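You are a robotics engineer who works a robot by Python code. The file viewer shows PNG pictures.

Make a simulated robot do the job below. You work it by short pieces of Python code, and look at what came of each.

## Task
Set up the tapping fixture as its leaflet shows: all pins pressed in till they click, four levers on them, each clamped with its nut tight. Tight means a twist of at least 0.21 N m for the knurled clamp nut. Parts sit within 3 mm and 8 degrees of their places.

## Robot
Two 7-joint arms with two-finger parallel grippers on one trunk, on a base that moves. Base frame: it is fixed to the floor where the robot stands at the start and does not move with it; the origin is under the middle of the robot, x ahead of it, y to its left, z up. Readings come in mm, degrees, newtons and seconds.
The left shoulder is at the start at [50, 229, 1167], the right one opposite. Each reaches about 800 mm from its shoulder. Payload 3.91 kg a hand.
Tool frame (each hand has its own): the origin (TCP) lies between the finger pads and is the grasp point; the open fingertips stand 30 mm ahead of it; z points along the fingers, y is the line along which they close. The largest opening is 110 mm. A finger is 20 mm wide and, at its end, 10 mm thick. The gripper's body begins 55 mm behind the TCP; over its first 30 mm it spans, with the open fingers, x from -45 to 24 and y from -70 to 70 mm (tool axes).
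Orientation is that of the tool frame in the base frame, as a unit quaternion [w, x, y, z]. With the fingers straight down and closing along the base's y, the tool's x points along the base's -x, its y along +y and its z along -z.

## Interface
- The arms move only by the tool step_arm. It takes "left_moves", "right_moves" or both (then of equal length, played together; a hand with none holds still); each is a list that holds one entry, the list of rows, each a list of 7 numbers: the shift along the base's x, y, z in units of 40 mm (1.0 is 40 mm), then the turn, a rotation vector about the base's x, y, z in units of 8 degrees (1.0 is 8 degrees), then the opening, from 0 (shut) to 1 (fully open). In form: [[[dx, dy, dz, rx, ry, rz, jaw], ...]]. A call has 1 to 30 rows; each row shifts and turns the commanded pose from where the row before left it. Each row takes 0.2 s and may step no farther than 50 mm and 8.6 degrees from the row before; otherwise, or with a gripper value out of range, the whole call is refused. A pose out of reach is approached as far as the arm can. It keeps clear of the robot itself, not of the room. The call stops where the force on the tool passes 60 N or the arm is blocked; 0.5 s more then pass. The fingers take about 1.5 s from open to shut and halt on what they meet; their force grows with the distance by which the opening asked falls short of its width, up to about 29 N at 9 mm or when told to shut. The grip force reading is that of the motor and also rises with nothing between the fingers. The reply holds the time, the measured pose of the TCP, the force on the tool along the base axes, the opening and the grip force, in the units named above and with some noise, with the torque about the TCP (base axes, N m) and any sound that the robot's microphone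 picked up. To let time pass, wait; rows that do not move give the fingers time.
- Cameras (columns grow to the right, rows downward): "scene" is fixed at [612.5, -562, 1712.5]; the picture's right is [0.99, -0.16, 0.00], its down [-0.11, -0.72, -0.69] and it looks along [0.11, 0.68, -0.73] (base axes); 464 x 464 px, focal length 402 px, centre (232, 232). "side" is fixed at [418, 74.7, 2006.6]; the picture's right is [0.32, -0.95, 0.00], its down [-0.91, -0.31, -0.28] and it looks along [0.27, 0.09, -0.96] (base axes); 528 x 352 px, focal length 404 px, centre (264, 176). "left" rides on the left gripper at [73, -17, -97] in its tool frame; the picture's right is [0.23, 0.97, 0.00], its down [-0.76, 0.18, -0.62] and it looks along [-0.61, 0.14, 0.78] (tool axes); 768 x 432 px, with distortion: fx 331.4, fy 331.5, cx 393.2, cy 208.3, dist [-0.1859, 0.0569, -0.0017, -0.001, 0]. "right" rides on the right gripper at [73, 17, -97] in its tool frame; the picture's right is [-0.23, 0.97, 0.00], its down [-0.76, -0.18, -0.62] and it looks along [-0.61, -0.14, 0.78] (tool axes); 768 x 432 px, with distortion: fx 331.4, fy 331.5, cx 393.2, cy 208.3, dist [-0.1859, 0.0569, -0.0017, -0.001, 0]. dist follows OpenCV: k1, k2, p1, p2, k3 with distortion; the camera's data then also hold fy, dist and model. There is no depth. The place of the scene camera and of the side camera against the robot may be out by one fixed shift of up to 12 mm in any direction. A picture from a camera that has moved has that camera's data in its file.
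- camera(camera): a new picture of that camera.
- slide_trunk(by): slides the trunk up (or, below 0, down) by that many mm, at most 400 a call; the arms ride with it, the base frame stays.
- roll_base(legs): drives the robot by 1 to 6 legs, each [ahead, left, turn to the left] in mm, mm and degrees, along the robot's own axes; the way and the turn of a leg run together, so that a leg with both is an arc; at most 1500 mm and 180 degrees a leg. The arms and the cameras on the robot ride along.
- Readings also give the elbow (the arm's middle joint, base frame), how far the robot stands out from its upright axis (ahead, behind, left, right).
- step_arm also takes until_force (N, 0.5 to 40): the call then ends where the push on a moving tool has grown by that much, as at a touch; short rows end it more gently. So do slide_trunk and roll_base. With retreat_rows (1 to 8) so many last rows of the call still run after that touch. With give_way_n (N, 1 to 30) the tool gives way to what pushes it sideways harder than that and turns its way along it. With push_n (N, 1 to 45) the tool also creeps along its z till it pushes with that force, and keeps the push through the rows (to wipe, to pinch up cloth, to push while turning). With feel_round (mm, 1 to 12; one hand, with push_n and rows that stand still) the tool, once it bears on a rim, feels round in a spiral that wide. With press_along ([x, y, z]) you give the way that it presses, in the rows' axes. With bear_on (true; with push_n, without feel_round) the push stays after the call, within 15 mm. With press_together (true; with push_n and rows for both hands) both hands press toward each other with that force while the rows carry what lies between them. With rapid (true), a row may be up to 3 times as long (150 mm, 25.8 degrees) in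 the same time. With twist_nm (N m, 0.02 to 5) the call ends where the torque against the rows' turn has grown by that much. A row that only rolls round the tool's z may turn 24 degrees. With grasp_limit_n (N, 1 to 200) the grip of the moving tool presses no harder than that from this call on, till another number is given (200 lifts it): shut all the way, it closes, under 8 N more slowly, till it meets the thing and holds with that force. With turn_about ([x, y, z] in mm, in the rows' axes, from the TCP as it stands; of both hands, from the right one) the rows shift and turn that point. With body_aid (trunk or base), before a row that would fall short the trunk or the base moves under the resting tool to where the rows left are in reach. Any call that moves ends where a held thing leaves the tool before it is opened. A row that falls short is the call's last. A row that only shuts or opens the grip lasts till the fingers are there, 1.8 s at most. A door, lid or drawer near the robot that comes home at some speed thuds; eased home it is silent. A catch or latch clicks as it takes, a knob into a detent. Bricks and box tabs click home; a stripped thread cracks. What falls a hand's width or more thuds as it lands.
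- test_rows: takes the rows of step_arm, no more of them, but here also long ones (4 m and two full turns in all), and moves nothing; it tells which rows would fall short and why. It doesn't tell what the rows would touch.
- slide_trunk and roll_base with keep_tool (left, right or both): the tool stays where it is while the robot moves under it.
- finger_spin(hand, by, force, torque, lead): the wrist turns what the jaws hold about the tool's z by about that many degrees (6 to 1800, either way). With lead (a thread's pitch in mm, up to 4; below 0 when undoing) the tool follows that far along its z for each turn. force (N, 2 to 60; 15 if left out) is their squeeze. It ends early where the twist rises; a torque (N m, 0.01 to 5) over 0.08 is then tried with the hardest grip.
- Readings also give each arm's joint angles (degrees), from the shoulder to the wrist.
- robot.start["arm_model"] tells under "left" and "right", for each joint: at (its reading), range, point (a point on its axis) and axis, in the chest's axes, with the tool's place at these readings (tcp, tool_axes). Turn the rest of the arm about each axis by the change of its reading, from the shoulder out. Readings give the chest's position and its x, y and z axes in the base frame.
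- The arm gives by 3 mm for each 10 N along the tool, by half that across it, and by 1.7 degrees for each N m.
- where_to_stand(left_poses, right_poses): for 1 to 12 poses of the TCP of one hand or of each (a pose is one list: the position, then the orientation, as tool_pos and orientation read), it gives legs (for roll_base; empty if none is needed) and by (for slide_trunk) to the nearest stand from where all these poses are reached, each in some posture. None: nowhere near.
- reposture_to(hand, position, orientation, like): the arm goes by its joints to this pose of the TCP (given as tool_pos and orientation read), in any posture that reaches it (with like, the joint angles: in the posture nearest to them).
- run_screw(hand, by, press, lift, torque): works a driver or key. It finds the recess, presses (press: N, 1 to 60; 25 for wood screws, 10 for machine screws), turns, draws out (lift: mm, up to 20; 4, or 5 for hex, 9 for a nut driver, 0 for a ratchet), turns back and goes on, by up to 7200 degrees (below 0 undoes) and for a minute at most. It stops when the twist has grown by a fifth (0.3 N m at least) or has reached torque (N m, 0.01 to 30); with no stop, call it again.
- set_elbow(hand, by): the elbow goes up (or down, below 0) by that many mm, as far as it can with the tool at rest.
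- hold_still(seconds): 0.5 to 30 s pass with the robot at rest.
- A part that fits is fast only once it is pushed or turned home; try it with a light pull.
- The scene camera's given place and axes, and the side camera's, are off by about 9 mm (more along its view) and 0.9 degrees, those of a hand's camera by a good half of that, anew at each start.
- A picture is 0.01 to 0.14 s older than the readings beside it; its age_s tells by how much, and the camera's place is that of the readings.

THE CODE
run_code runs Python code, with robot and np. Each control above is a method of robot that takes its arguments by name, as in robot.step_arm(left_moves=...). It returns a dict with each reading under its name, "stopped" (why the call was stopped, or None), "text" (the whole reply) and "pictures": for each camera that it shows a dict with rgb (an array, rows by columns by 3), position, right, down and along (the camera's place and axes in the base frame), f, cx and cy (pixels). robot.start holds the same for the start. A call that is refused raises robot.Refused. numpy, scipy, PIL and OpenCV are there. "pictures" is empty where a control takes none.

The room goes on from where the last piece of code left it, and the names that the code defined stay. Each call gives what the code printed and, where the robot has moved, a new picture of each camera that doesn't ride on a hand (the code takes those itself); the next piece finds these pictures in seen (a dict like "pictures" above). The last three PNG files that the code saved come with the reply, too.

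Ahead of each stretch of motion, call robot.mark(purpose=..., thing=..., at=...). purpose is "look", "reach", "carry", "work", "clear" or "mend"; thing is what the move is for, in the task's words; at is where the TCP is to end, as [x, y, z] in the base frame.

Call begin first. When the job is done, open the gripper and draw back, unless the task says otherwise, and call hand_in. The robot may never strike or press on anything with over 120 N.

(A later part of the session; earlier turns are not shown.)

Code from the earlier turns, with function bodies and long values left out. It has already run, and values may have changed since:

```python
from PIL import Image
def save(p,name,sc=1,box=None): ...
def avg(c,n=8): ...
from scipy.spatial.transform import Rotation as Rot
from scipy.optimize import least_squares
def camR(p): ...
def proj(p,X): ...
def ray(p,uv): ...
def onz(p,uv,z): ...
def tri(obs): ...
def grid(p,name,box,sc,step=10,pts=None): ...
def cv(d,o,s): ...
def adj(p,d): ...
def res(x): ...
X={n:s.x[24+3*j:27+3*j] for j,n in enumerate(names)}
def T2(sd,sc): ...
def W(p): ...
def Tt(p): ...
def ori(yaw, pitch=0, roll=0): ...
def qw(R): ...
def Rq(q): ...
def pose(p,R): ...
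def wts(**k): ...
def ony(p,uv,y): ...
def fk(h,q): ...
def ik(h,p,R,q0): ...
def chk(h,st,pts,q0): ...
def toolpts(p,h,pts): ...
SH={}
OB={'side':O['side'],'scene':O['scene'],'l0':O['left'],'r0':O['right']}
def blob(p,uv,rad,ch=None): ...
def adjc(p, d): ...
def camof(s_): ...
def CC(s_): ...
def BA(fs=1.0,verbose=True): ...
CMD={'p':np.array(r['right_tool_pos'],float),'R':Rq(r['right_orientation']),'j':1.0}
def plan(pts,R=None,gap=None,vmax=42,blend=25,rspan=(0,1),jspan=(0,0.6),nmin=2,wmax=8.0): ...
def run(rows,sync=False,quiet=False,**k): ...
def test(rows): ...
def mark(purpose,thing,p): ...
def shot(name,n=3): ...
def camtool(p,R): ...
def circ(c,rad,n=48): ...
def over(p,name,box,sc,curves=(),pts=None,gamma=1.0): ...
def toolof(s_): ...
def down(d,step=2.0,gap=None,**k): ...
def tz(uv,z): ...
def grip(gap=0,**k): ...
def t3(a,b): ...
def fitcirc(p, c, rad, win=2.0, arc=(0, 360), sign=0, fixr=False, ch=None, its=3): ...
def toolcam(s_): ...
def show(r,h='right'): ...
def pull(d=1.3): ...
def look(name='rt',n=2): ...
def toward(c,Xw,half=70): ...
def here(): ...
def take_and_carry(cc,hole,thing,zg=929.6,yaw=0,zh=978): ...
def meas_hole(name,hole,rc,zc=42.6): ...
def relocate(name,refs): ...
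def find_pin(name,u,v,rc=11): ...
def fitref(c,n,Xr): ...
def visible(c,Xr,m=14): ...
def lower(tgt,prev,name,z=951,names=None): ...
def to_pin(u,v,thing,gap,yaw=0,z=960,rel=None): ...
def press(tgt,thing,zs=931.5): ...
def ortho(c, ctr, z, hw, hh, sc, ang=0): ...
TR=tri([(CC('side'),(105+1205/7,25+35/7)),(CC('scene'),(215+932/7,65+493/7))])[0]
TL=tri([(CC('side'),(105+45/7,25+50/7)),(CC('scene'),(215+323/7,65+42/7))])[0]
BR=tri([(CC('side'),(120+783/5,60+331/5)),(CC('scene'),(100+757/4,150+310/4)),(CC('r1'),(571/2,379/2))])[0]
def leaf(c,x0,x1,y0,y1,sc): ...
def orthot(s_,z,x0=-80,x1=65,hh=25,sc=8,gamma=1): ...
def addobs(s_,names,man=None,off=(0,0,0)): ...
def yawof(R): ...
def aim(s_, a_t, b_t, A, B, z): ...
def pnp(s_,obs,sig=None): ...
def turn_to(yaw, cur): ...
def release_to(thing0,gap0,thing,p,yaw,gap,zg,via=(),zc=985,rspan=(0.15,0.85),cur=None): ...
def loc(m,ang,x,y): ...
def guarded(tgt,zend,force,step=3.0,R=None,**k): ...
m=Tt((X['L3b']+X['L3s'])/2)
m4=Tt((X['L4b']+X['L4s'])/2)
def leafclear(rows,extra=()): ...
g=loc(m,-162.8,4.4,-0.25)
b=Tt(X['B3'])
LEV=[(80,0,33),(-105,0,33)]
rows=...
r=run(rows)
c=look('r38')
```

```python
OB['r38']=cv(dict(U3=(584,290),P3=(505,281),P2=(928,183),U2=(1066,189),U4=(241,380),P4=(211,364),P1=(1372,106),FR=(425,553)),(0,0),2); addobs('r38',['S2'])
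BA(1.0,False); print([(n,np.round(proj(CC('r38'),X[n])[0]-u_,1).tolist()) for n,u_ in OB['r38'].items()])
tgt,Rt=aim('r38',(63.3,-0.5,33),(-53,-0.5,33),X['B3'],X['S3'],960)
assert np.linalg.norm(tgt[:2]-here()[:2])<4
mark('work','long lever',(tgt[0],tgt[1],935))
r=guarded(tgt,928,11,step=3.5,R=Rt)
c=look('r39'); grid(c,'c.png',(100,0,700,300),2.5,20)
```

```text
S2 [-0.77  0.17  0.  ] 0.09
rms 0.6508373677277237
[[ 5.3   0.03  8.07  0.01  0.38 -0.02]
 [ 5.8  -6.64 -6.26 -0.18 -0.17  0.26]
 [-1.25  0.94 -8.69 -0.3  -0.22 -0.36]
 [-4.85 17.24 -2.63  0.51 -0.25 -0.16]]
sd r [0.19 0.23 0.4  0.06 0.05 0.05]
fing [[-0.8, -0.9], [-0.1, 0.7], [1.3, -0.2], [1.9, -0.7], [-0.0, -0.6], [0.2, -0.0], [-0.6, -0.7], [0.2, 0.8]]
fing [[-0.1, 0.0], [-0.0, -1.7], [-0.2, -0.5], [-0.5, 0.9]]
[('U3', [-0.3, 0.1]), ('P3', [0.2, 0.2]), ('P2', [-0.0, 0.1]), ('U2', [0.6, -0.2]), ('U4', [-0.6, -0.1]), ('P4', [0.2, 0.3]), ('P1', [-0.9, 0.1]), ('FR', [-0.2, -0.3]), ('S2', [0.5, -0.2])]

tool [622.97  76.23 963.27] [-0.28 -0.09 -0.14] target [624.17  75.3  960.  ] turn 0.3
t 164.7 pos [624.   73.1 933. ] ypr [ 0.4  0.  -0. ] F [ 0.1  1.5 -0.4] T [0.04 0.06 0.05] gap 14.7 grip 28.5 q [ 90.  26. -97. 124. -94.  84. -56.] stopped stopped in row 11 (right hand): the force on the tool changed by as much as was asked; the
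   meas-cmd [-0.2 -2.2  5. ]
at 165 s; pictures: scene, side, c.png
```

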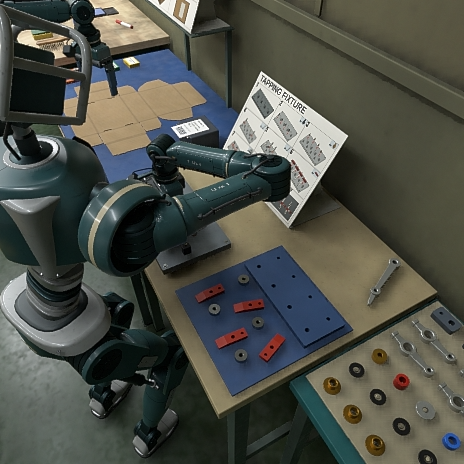

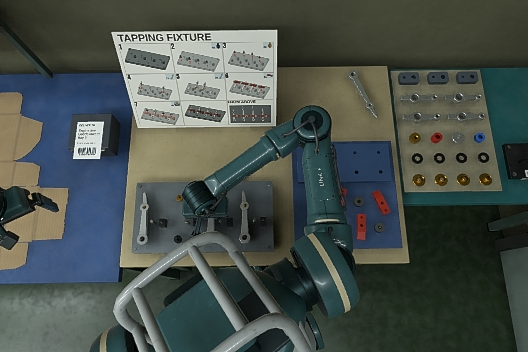

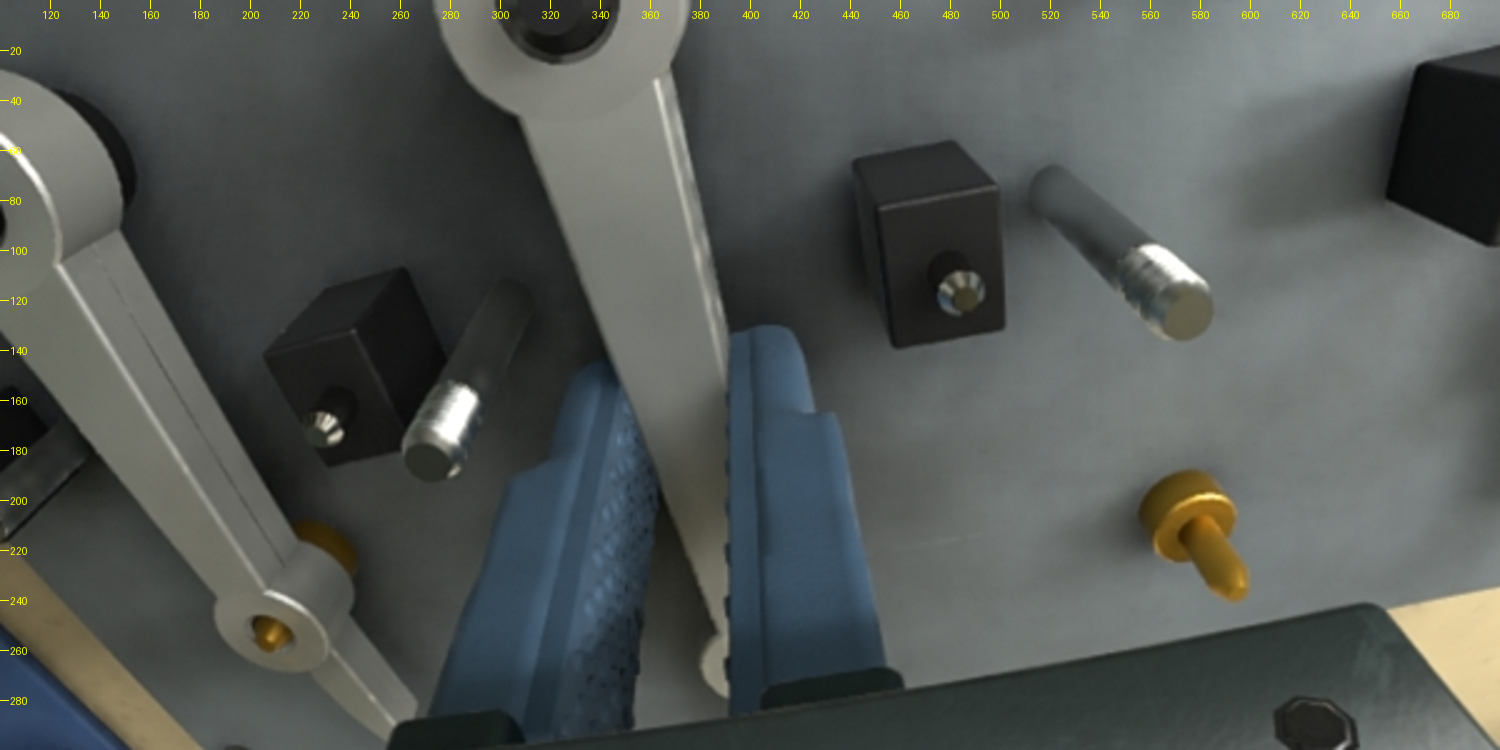

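```python
g=loc(m4,-157.5,2.0,-0.7); print(g)
h=here(); mark('clear','long lever',(h[0],h[1],985)); grip(24); mark('reach','long lever',(g[0],g[1],905))
rows=plan([(h[0],h[1],988),(g[0],g[1],975),(g[0],g[1],948)],ori(-157.6),gap=36,blend=25,rspan=(0.07,0.95),jspan=(0.25,0.6)); print(leafclear(rows)); assert 'every' in test(rows) and leafclear(rows)>20
r=run(rows); c=look('r40'); print(here())
ortho(c,m4,887,90,24,8,-157.5).save('a.png')
```

```text
[1016.70137154 -379.20501543]
t 165.3 pos [623.5  72.1 934.3] ypr [ 0.4  0.  -0. ] F [-0.1 -0.1 -0.1] T [ 0.   -0.02  0.03] gap 24.0 grip 0.0 q [ 90.  26. -97. 124. -94.  84. -56.] stopped 
   meas-cmd [-0.5 -2.5  0.9]
60.89791125252615
25 rows: every row is in reach
t 170.6 pos [1017.2 -380.7  947.9] ypr [-157.4    0.2   -0.1] F [-0.  -0.4 -0.7] T [ 0.02 -0.02  0.  ] gap 35.9 grip 0.1 q [ 90.  64. -95.  43. -86.  86. -18.] stopped 
   meas-cmd [ 0.5 -1.4 -0.1]
[1017.2061701  -378.95268607  948.33759242]
at 171 s; pictures: scene, side, a.png
```

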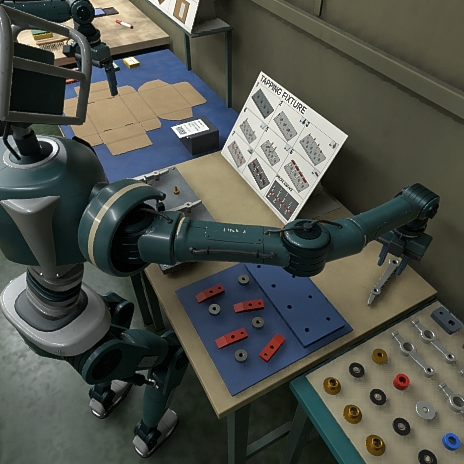

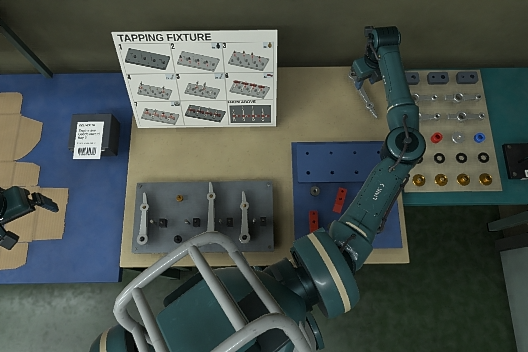

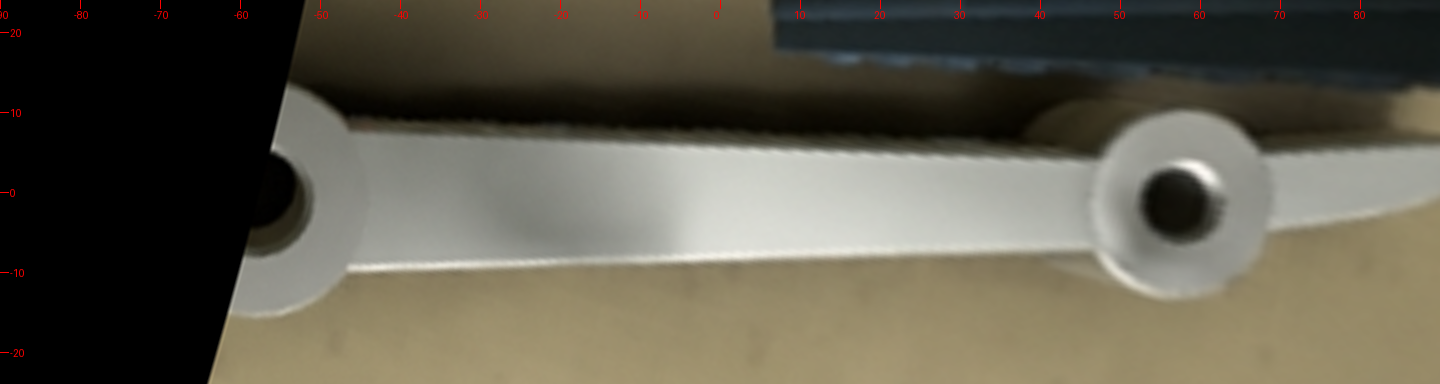

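```python
g=loc(m4,-157.5,4.5,-1.2)
run(plan([(g[0],g[1],905.5)],ori(-157.75))); r=grip(0); assert 8<r['right_finger_gap']<18
b=Tt(X['B2']); mark('carry','long lever',(b[0]+63,b[1],935))
rows=plan([(g[0],g[1],968),(b[0]+63,b[1],992),(b[0]+63,b[1],965)],ori(0),blend=[28,15],rspan=(0.05,0.93)); print(leafclear(rows,LEV)); assert 'every' in test(rows) and leafclear(rows,LEV)>20
r=run(rows); c=look('r41')
grid(c,'c.png',(0,0,768,330),2,20,pts=proj(c,[X[n] for n in X if n[0] in 'BSUPF']))
orthot('r41',18).save('a.png')
```

```text
t 171.5 pos [1014.1 -381.7  907. ] ypr [-157.4    0.3   -0.2] F [-0.4  0.5 -0.2] T [-0.02 -0.02 -0.01] gap 35.9 grip 0.0 q [ 84.  64. -95.  43. -84.  81. -18.] stopped 
   meas-cmd [-0.1 -2.   1.5]
t 172.3 pos [1014.2 -381.8  907.3] ypr [-157.8    0.2   -0.2] F [ 0.1  0.  -0.2] T [-0.02  0.02 -0.01] gap 15.0 grip 29.2 q [ 84.  64. -95.  43. -84.  81. -18.] stopped 
   meas-cmd [-0.  -2.1  1.8]
31.679651895889474
25 rows: every row is in reach
t 177.7 pos [622.1 166.1 966. ] ypr [-0.2 -0.2 -0. ] F [-0.3  0.  -1. ] T [-0.06  0.01 -0.02] gap 14.9 grip 29.0 q [ 93.  10. -93. 105. -88.  87. -59.] stopped 
   meas-cmd [-1.6 -0.8  1. ]
at 178 s; pictures: scene, side, c.png, a.png
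```

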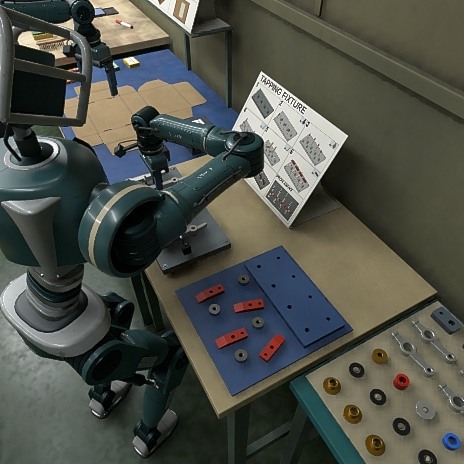

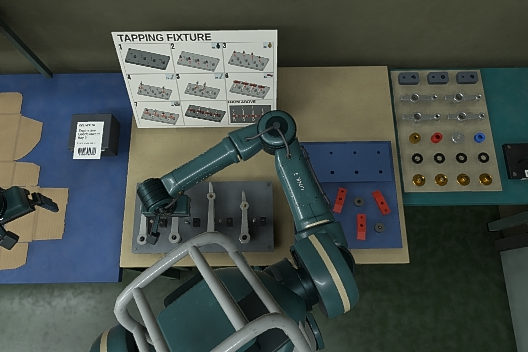

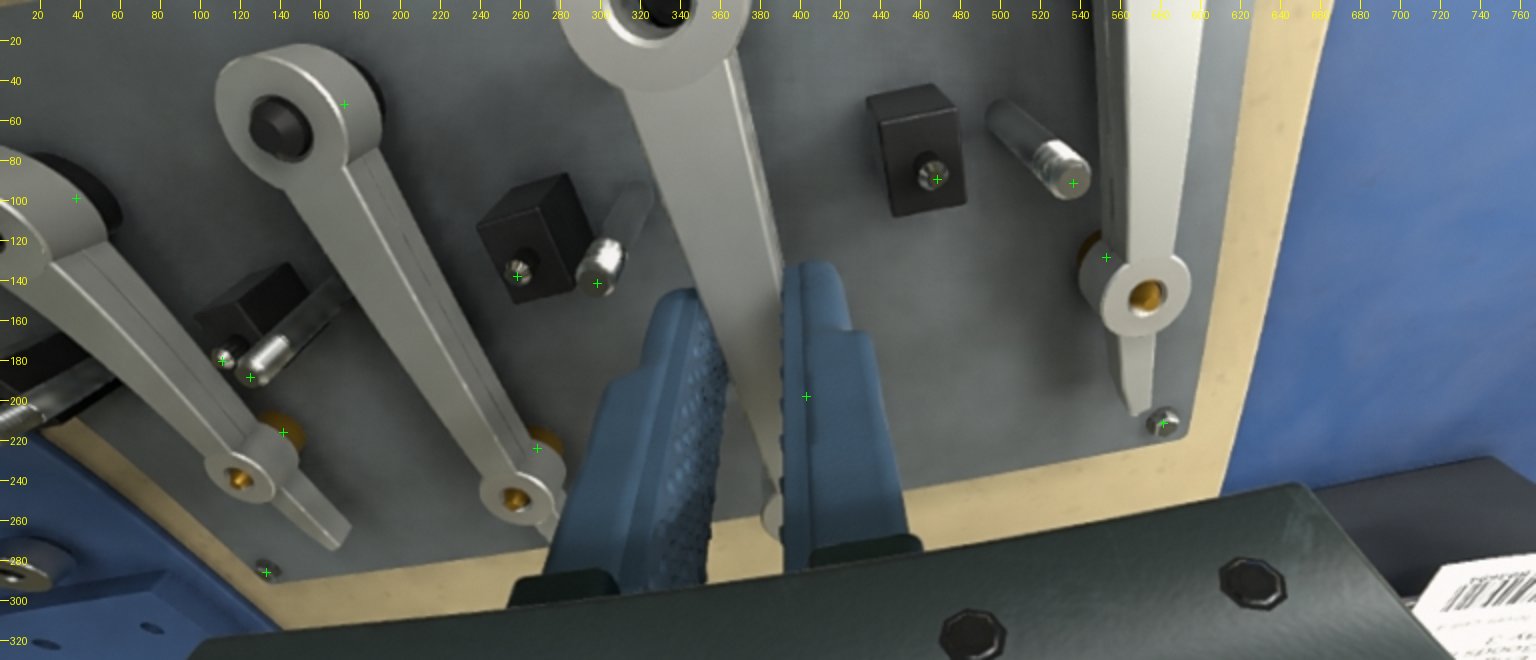

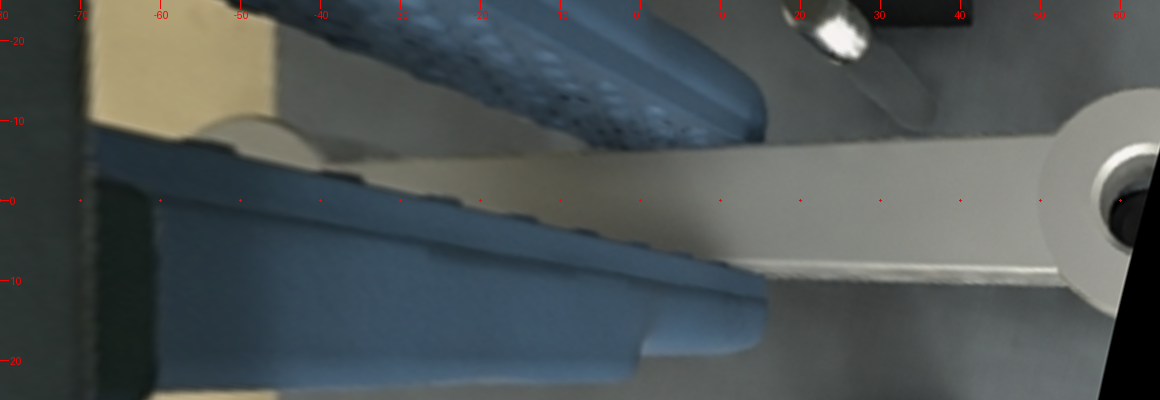

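```python
OB['r41']=cv(dict(U2=(597,282),P2=(517,273),P1=(935,177),U1=(1073,181),U3=(254,374),P3=(224,358),FL=(1164,424)),(0,0),2)
BA(1.0,False); print([(n,np.round(proj(CC('r41'),X[n])[0]-u_,1).tolist()) for n,u_ in OB['r41'].items()])
tgt,Rt=aim('r41',(63.4,-0.7,38),(-52.9,-0.3,38),X['B2'],X['S2'],960)
assert np.linalg.norm(tgt[:2]-here()[:2])<4
mark('work','long lever',(tgt[0],tgt[1],939))
r=guarded(tgt,932,11,step=3.5,R=Rt)
c=look('r42'); grid(c,'c.png',(100,0,700,300),2.5,20)
for n in sorted(X):
    if n[0] in 'UPCN': print(n,np.round(Tt(X[n]),1),end='; ')
```

```text
rms 0.6512992722556673
[[ 5.31  0.03  8.08  0.01  0.37 -0.03]
 [ 5.8  -6.68 -6.26 -0.2  -0.17  0.27]
 [-1.15  1.05 -8.79 -0.3  -0.23 -0.36]
 [-4.86 17.49 -2.72  0.52 -0.25 -0.16]]
sd r [0.19 0.23 0.4  0.06 0.05 0.05]
fing [[-0.8, -0.9], [-0.1, 0.7], [1.4, -0.2], [1.9, -0.6], [-0.0, -0.6], [0.2, -0.0], [-0.6, -0.7], [0.3, 0.8]]
fing [[-0.1, 0.1], [-0.0, -1.6], [-0.2, -0.5], [-0.5, 0.9]]
[('U2', [0.1, -0.3]), ('P2', [0.1, 0.3]), ('P1', [0.3, 0.1]), ('U1', [-0.2, 0.1]), ('U3', [-0.4, -0.0]), ('P3', [0.1, 0.3]), ('FL', [-0.0, -0.5])]

tool [622.65 166.73 966.36] [-0.35 -0.09 -0.05] target [624.08 167.47 960.  ] turn 0.22
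t 180.4 pos [624.9 166.4 938. ] ypr [ 0.5  0.4 -0.1] F [-2.6 -0.7  0.7] T [-0.07  0.07  0.  ] gap 14.9 grip 28.7 q [ 90.  10. -96. 104. -91.  85. -61.] stopped stopped in row 10 (right hand): the force on the tool changed by as much as was asked; the
   meas-cmd [ 0.8 -1.1  6. ]
C1e [ 629.  -211.7  886.9]; C1m [ 605.8 -211.6  887.1]; C2e [ 693.1 -297.5  887.5]; C2m [ 671.3 -290.6  887.4]; C3e [ 617.2 -346.9  887.5]; C3m [ 594.2 -345.   887.3]; C4e [ 635.7 -418.1  886.3]; C4m [ 657.2 -408.9  886.7]; N1 [ 693.9 -218.4  891.8]; N2 [ 661.8 -342.5  891.2]; N3 [ 589.2 -261.9  891.8]; N4 [ 586.8 -394.   891.4]; NL [536.7 282.8 893.4]; NR [536.5 -85.9 893.5]; P1 [604.8 208.5 925.5]; P2 [604.7 115.8 925.5]; P3 [604.9  23.4 925.4]; P4 [604.8 -68.5 925.6]; U1 [604.8 231.5 940.5]; U2 [605.1 138.9 939.9]; U3 [605.   46.7 940.4]; U4 [604.7 -45.2 940.3];
at 180 s; pictures: scene, side, c.png
```

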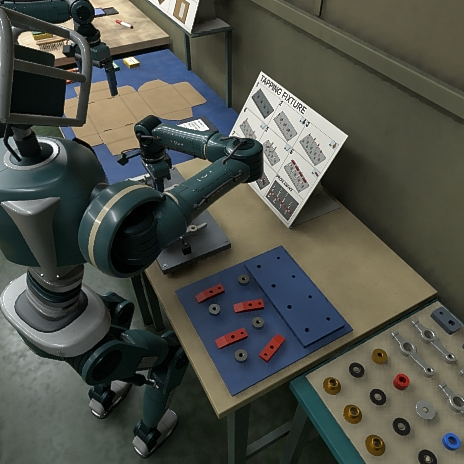

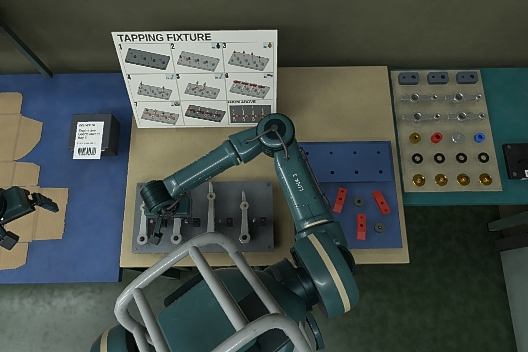

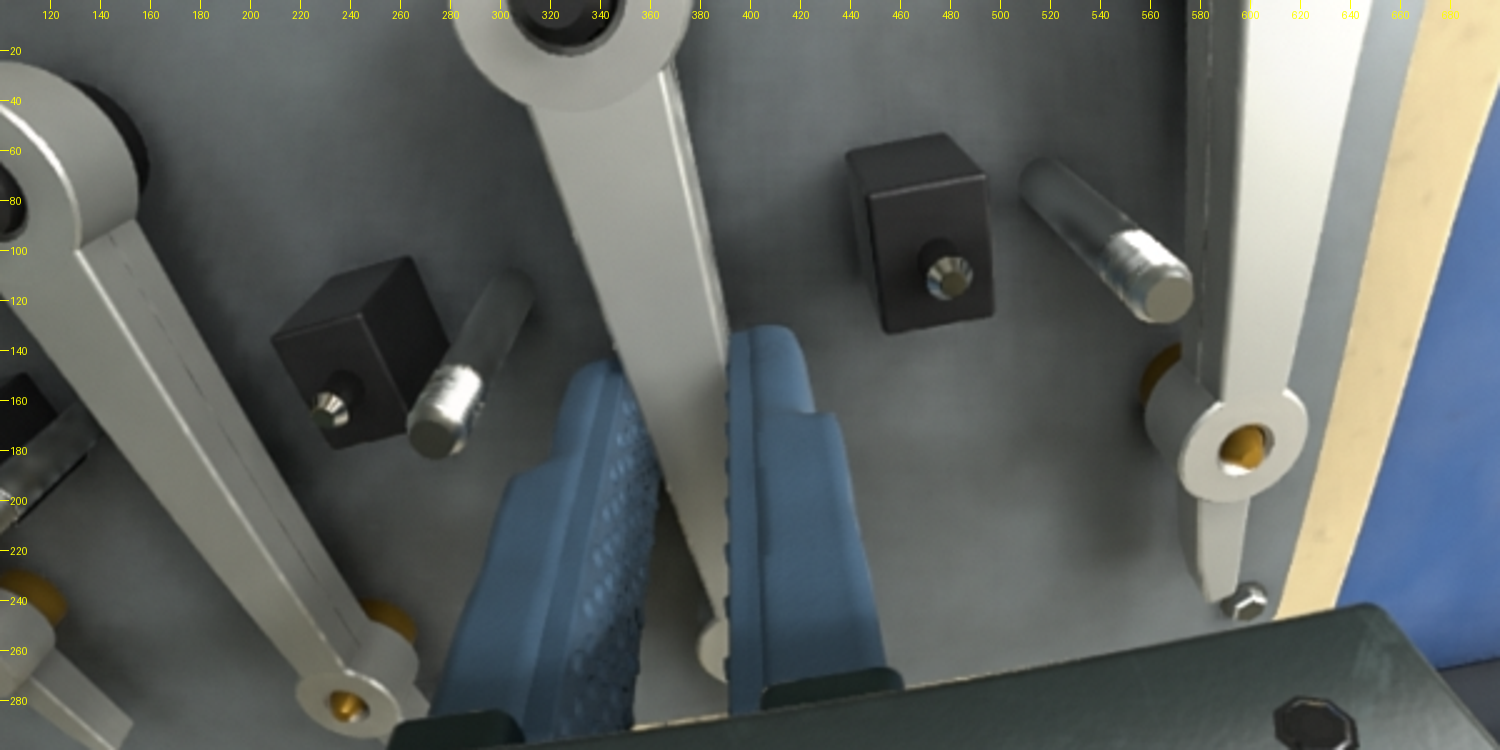

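```python
h=here(); mark('clear','long lever',(h[0],h[1],990)); grip(24)
run(plan([(h[0],h[1],985),(h[0]+55,h[1]-70,992)],gap=46,jspan=(0.45,1),blend=25))
mark('reach','clamp',(611,-211.6,908))
D=W((217,2,0))[:2]-np.array([309.3,90.2]); a=np.radians(45.6-2.3); leg=[D[0]*np.cos(a)+D[1]*np.sin(a),-D[0]*np.sin(a)+D[1]*np.cos(a),-4.6]; print(leg)
r=robot.roll_base(legs=[[float(x) for x in leg]]); show(r); print(r['robot x, y, heading'],Tt(r['chest position']),Tt(r['left_tool_pos']))
CMD['p']=np.array(r['right_tool_pos'],float); CMD['R']=Rq(r['right_orientation'])
c=look('r43'); grid(c,'b.png',(0,0,768,330),2,20)
rows=plan([(609,-211.6,985),(609,-211.6,950)],ori(0),blend=25); assert 'every' in test(rows); run(rows)
c=look('r44'); grid(c,'c.png',(0,0,768,330),2,20,pts=proj(c,[X[n] for n in X if n[0] in 'CN']))
ortho(c,Tt(X['C1m']),887.3,50,25,10,180).save('a.png')
```

```text
t 181.0 pos [627.5 166.9 937.5] ypr [0.5 0.  0.5] F [-0.8 -0.2  0.4] T [-0.03  0.04  0.  ] gap 23.8 grip 0.0 q [ 90.  10. -96. 104. -91.  84. -61.] stopped 
   meas-cmd [ 3.2 -0.5 -0.6]
t 182.5 pos [682.3  96.2 992.5] ypr [0.5 0.2 0.4] F [-0.1 -0.5 -0.5] T [-0.01  0.01 -0.01] gap 45.7 grip 0.0 q [ 94.  27. -91. 113. -87.  88. -69.] stopped 
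   meas-cmd [ 2.9 -1.2  0.5]
[np.float64(-86.99062368156521), np.float64(62.18808233489304), -4.6]
t 184.0 pos [585.5  87.4 992.8] ypr [-4.2 -0.   0.2] F [-0.5 -0.2  0.2] T [-0.02 -0.02 -0.01] gap 45.7 grip 0.0 q [ 94.  27. -92. 112. -87.  89. -69.] stopped 
[202.7, 73.3, 41.1] [ 216.25474069    0.35655059 1167.3       ] [ 508.64934727  444.83815206 1158.3       ]
11 rows: every row is in reach
t 187.2 pos [ 610.1 -211.   949.5] ypr [-0.4  0.1  0.1] F [-0.  -0.3 -0.2] T [-0.01 -0.03  0.04] gap 45.7 grip 0.2 q [  86.   91.  -92.  136.  -94.   85. -113.] stopped 
   meas-cmd [ 1.1  0.6 -0.5]
at 187 s; pictures: scene, side, b.png, c.png, a.png
```

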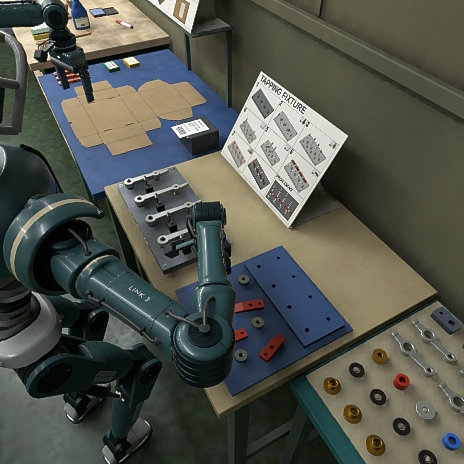

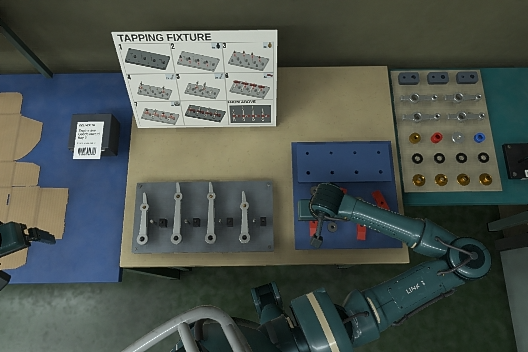

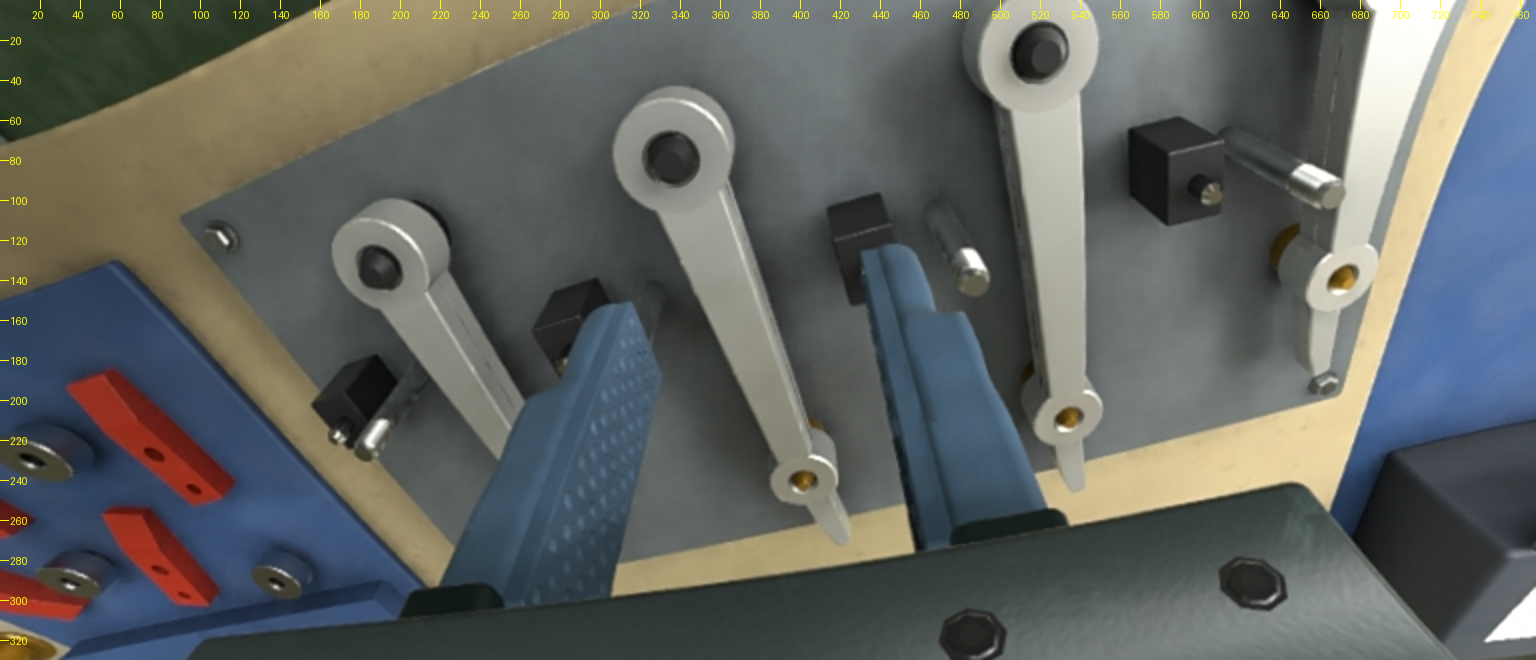

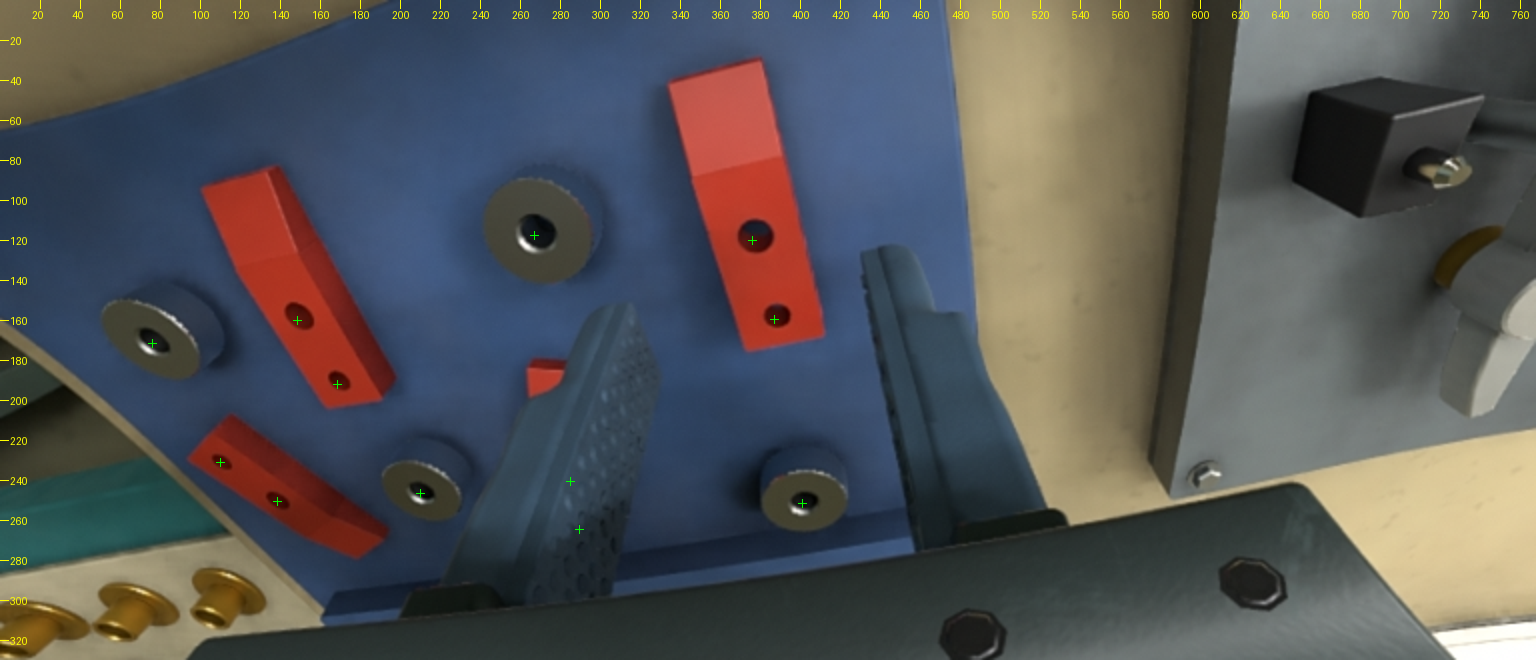

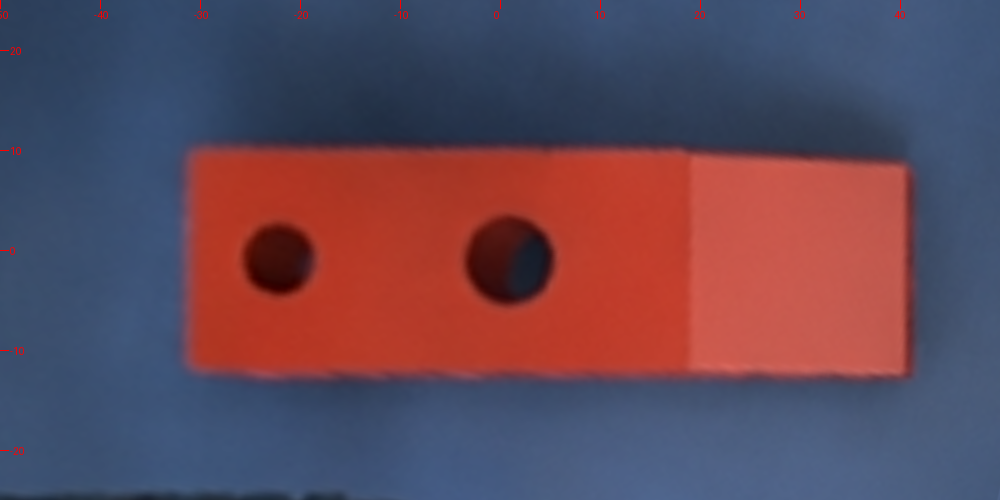

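```python
def find_clamp(name,k):
    c=CC(name); a,ra,ea=fitcirc(c,np.r_[X[k+'m'][:2],887.3],4.45,sign=1,win=2.5,ch=(1,0,0)); b,rb,eb=fitcirc(c,np.r_[X[k+'e'][:2],887.3],3.5,sign=1,win=2.5,ch=(1,0,0))
    d=Tt(a-b); ang=np.degrees(np.arctan2(d[1],d[0])); print('clamp',np.round(Tt(a),1),round(ra,2),round(ea,2),np.round(Tt(b),1),round(rb,2),round(eb,2),'dist',round(np.linalg.norm(d),2),'ang',round(ang,1))
    assert abs(np.linalg.norm(d)-23)<0.8; return Tt(a),ang
def take_clamp(a,ang,st,name):
    g=loc(a,ang,-3,0); yaw=(ang-180+270)%360-270
    run(plan([(g[0],g[1],908.5)],ori(yaw),gap=35)); r=grip(0); assert 18<r['right_finger_gap']<24
    u=Tt(X['U'+st]); t=(u[0],u[1]-3); mark('carry','clamp',(t[0],t[1],950))
    rows=plan([(g[0],g[1],995),(t[0],t[1],1000),(t[0],t[1],982)],ori(-90),blend=[35,9],rspan=(0.1,0.92)); assert 'every' in test(rows)
    run(rows); c=look(name)
    grid(c,'c.png',(0,0,768,330),2,20,pts=proj(c,[X[n] for n in X if n[0] in 'UPFT']))
    orthot(name,21,-45,50,20,10).save('a.png')
a,ang=find_clamp('r44','C1'); take_clamp(a,ang,'4','r45')
```

```text
clamp [ 604.9 -210.5  887.3] 4.42 0.04 [ 627.9 -210.6  887.3] 3.54 0.06 dist 23.06 ang 179.7
t 188.3 pos [ 608.9 -209.6  909.8] ypr [-0.3  0.1  0.2] F [-0.  -0.3 -0.4] T [-0.02 -0.03  0.01] gap 34.7 grip 0.1 q [  80.   89.  -96.  134. -101.   79. -112.] stopped 
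   meas-cmd [1.1 0.9 1.3]
t 188.8 pos [ 608.9 -209.6  909.8] ypr [-0.4  0.1  0.1] F [ 0.3 -0.2  0.2] T [-0.01 -0.01  0.04] gap 21.8 grip 29.6 q [  80.   89.  -96.  134. -101.   79. -112.] stopped 
   meas-cmd [1.1 0.9 1.3]
16 rows: every row is in reach
t 192.3 pos [604.8 -47.8 983.7] ypr [-90.   -0.1   0.2] F [-0.3 -0.1 -1.2] T [-0.03  0.   -0.01] gap 21.6 grip 28.6 q [ 94.  54. -93. 129. -88.  89.   6.] stopped 
   meas-cmd [0.1 0.5 1.7]
at 192 s; pictures: scene, side, c.png, a.png
```

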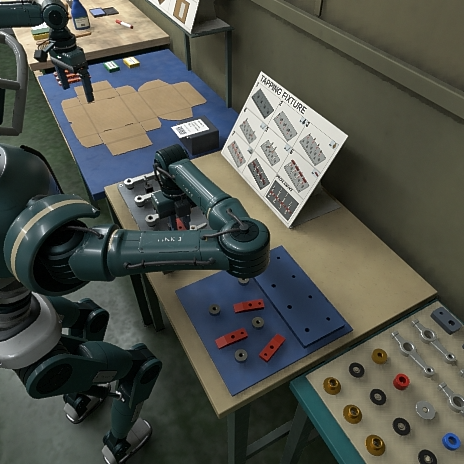

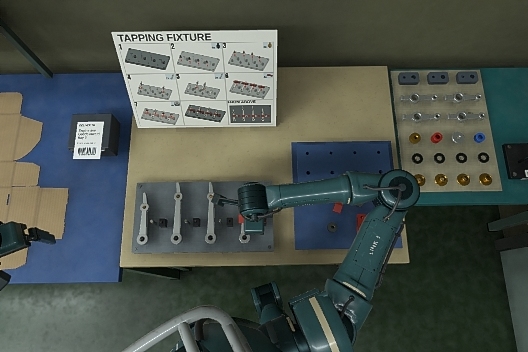

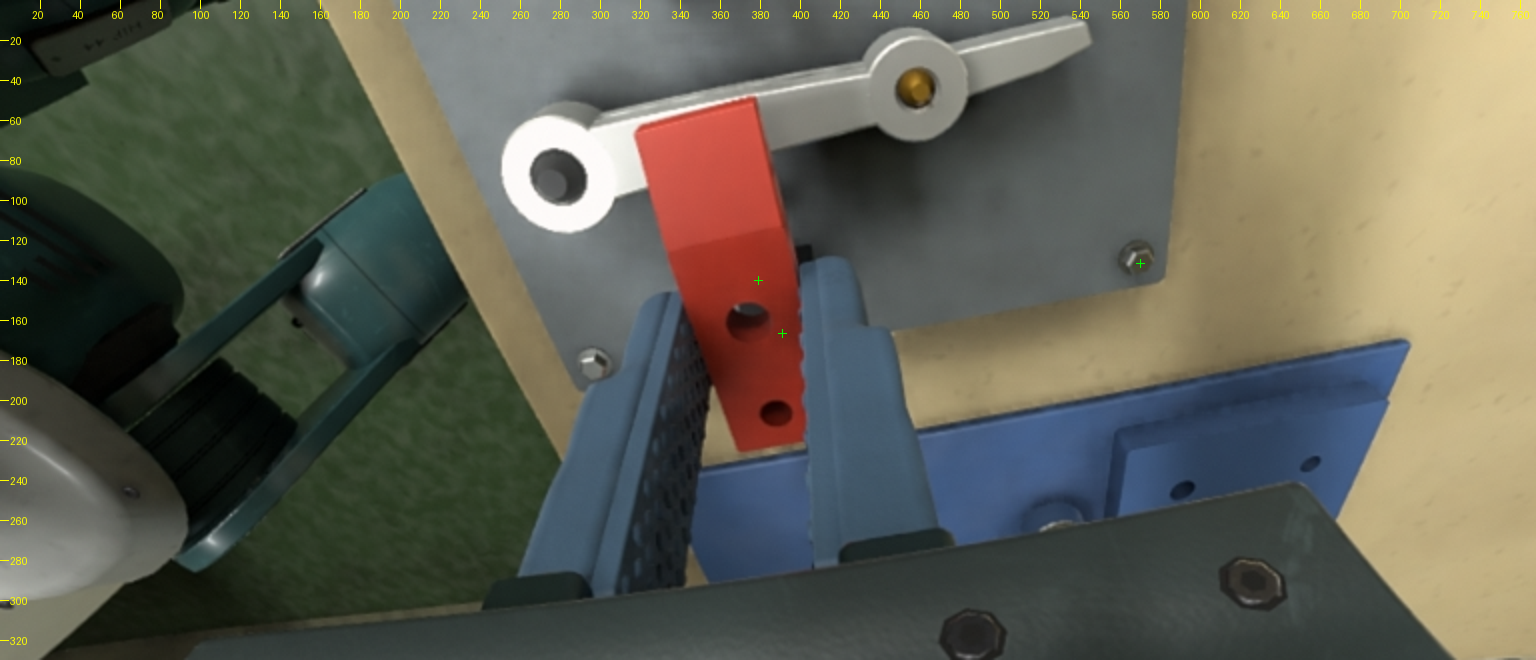

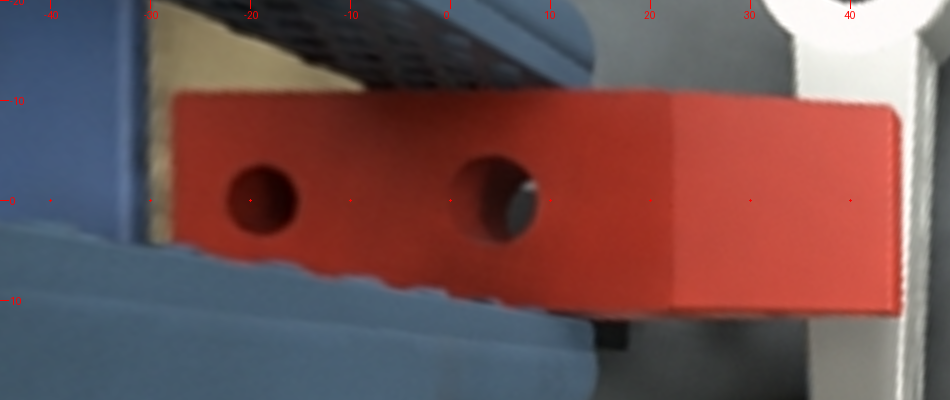

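```python
# regular plate model
nm=[a+b for a in 'BSUP' for b in '1234']
def model(x):
    u0,v0,th,pit,dS,dL,du,dU,dP=x; o={}
    for i in range(4):
        for a,(du_,dv_) in dict(B=(0,0),S=(dS if i in(0,3) else dL,0),U=(du,dU),P=(du,dP)).items():
            o[a+str(i+1)]=loc((u0,v0),th,du_,dv_-pit*i)
    return o
s=least_squares(lambda x:np.concatenate([model(x)[n]-Tt(X[n])[:2] for n in nm]),[560,259,0,92,88,116,44,-28,-51]); print(s.x,np.abs(s.fun).max())
ZP=np.mean([X['B'+i][2] for i in '1234']); print(ZP)
for n,v in model(s.x).items(): X[n]=W((v[0],v[1],dict(B=ZP,S=ZP,U=940.3,P=925.5)[n[0]]))
for i in '1234':
    X['H'+i]=np.r_[X['B'+i][:2],ZP+24]; X['h'+i]=np.r_[X['S'+i][:2],ZP+24]; X['T'+i]=np.r_[X['B'+i][:2],ZP+30]; X['V'+i]=np.r_[X['S'+i][:2],ZP+27.5]
def hubloc(name,st,extra=None):
    c=CC(name); ob=dict(extra or {})
    for n,rad in(('H'+st,14.3),('h'+st,11.4)):
        cc,rr,e=fitcirc(c,X[n],rad,arc=(200,380),sign=-1,win=2.5); print(n,np.round(Tt(X[n]-cc),2),round(rr,2),round(e,2))
        if e<0.2 and abs(rr-rad)<0.5: ob[n]=proj(c,cc)[0]
    return pnp(name,ob)
tp,tR=hubloc('r45','4',cv(dict(T4=(552,184),V4=(920,93),NR=(593,363),FR=(1137,260)),(0,0),2))
def clamp_in_hand(name,z=21.3):
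    tc=toolcam(name); a=fitcirc(tc,(3.5,0,z),4.45,sign=1,win=2.5,ch=(1,0,0),fixr=True); b=fitcirc(tc,(-19.5,0,z),3.5,sign=1,win=2.5,ch=(1,0,0)); print(a,b); return a[0],b[0]
ca,cb=clamp_in_hand('r45')
tgt,Rt=aim('r45',(cb[0],0,33),(cb[0]+23.05,0,33),X['P4'],X['U4'],975)
```

```text
[560.69163956 259.11899193   0.04463826  92.23493368  88.17384335 116.34957834  44.01942623 -27.83394923 -50.98904677] 0.36467459441672645
892.3316284063242
H4 [ 0.57 -0.19  0.  ] 14.55 0.06
h4 [ 0.98 -0.51  0.  ] 12.09 0.07
pnp [604.72 -47.37 984.69] [-90.17  -0.07   0.17] {'T4': [-0.1, -0.0], 'V4': [-0.1, -0.4], 'NR': [0.2, 1.7], 'FR': [-0.1, 0.6], 'H4': [0.2, -0.6]}
(array([ 4.09914968, -0.0723741 , 21.3       ]), np.float64(4.45), 0.06479533089583178) (array([-19.01620558,   0.00190327,  21.3       ]), np.float64(3.544401991744417), 0.029611066266971964)

tool [604.72 -47.37 984.69] [-90.17  -0.07   0.17] target [604.91 -49.57 975.  ] turn 0.22
at 192 s; pictures: none, as the robot has not moved
```

```python
mark('work','clamp',(tgt[0],tgt[1],950))
r=guarded(tgt,943,7,step=3.5,R=Rt)
c=look('r46'); grid(c,'c.png',(200,0,680,260),3,20,pts=proj(c,[X[n] for n in X if n[0] in 'UPFTV']))
```

```text
t 194.6 pos [604.9 -50.7 960.3] ypr [-90.   -0.1   0.3] F [-0.6 -0.6  1. ] T [-0.02  0.04  0.  ] gap 21.6 grip 29.2 q [ 91.  55. -95. 129. -92.  86.   5.] stopped stopped in row 9 (right hand): the force on the tool changed by as much as was asked; the 
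   meas-cmd [ 0.  -1.1 17.3]
at 195 s; pictures: scene, side, c.png
```

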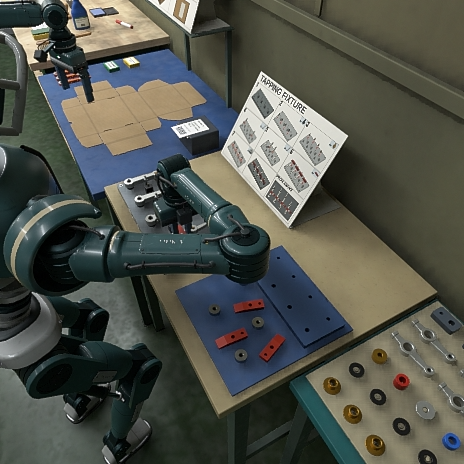

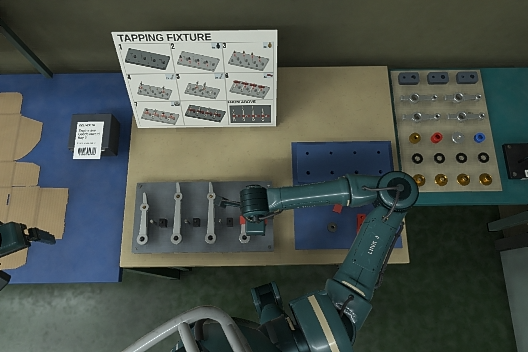

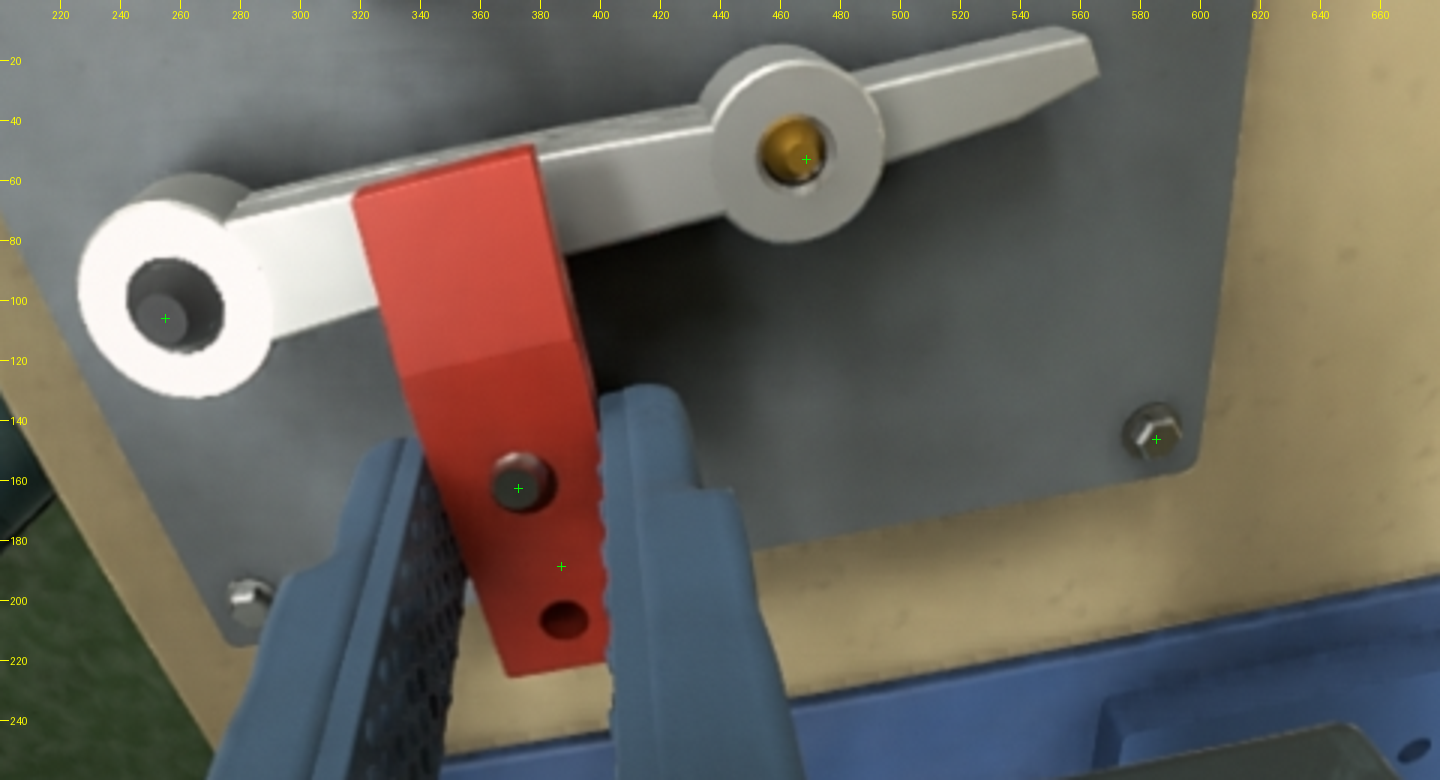

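```python
tp,tR=pnp('r46',cv(dict(U4=(519,488),T4=(161,319),V4=(797,158),NR=(250,604),FR=(1157,437)),(200,0),3))
for n in('U4','P4'): print(n,tR.inv().apply(X[n]-tp))
clamp_in_hand('r46')
orthot('r46',21.3,-35,25,15,16,0.7).save('a.png')
```

```text
pnp [605.87 -50.25 960.1 ] [-90.06  -0.12   0.18] {'U4': [-1.5, -0.2], 'T4': [0.1, -0.4], 'V4': [1.7, -0.0], 'NR': [0.5, 1.1], 'FR': [-0.8, 0.2]}
U4 [ 4.79743269 -0.97095021 19.81127161]
P4 [-18.40339442  -0.96066964  34.53947783]
(array([ 3.91837521, -0.01736388, 21.3       ]), np.float64(4.45), 0.14809163171548523) (array([-19.0297833 ,   0.00551661,  21.3       ]), np.float64(3.5453278243503514), 0.030582659918611643)
at 195 s; pictures: a.png
```

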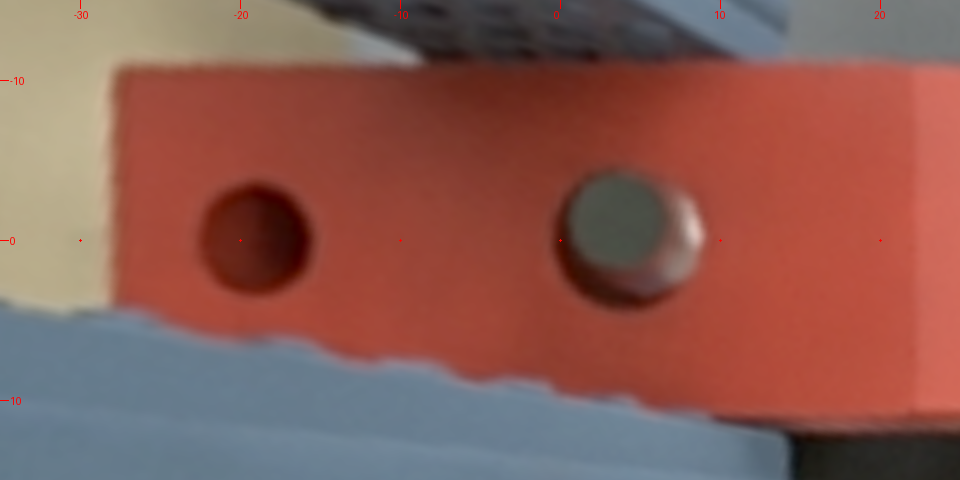

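```python
CMD['p']=tp.copy(); tgt=Tt(tp)+[-0.9,0.6,0]
r=guarded(tgt,943,10,step=3)
c=look('r47'); grid(c,'c.png',(200,0,680,260),3,20,pts=proj(c,[X[n] for n in X if n[0] in 'UPFTV']))
```

```text
t 195.7 pos [604.9 -50.6 960.3] ypr [-90.   -0.1   0.3] F [0.9 0.4 1. ] T [ 0.01 -0.01  0.  ] gap 21.6 grip 28.7 q [ 91.  55. -94. 129. -92.  87.   5.] stopped stopped in row 3 (right hand): the force on the tool changed by as much as was asked; the 
   meas-cmd [-0.1 -0.9 17.3]
at 196 s; pictures: scene, side, c.png
```

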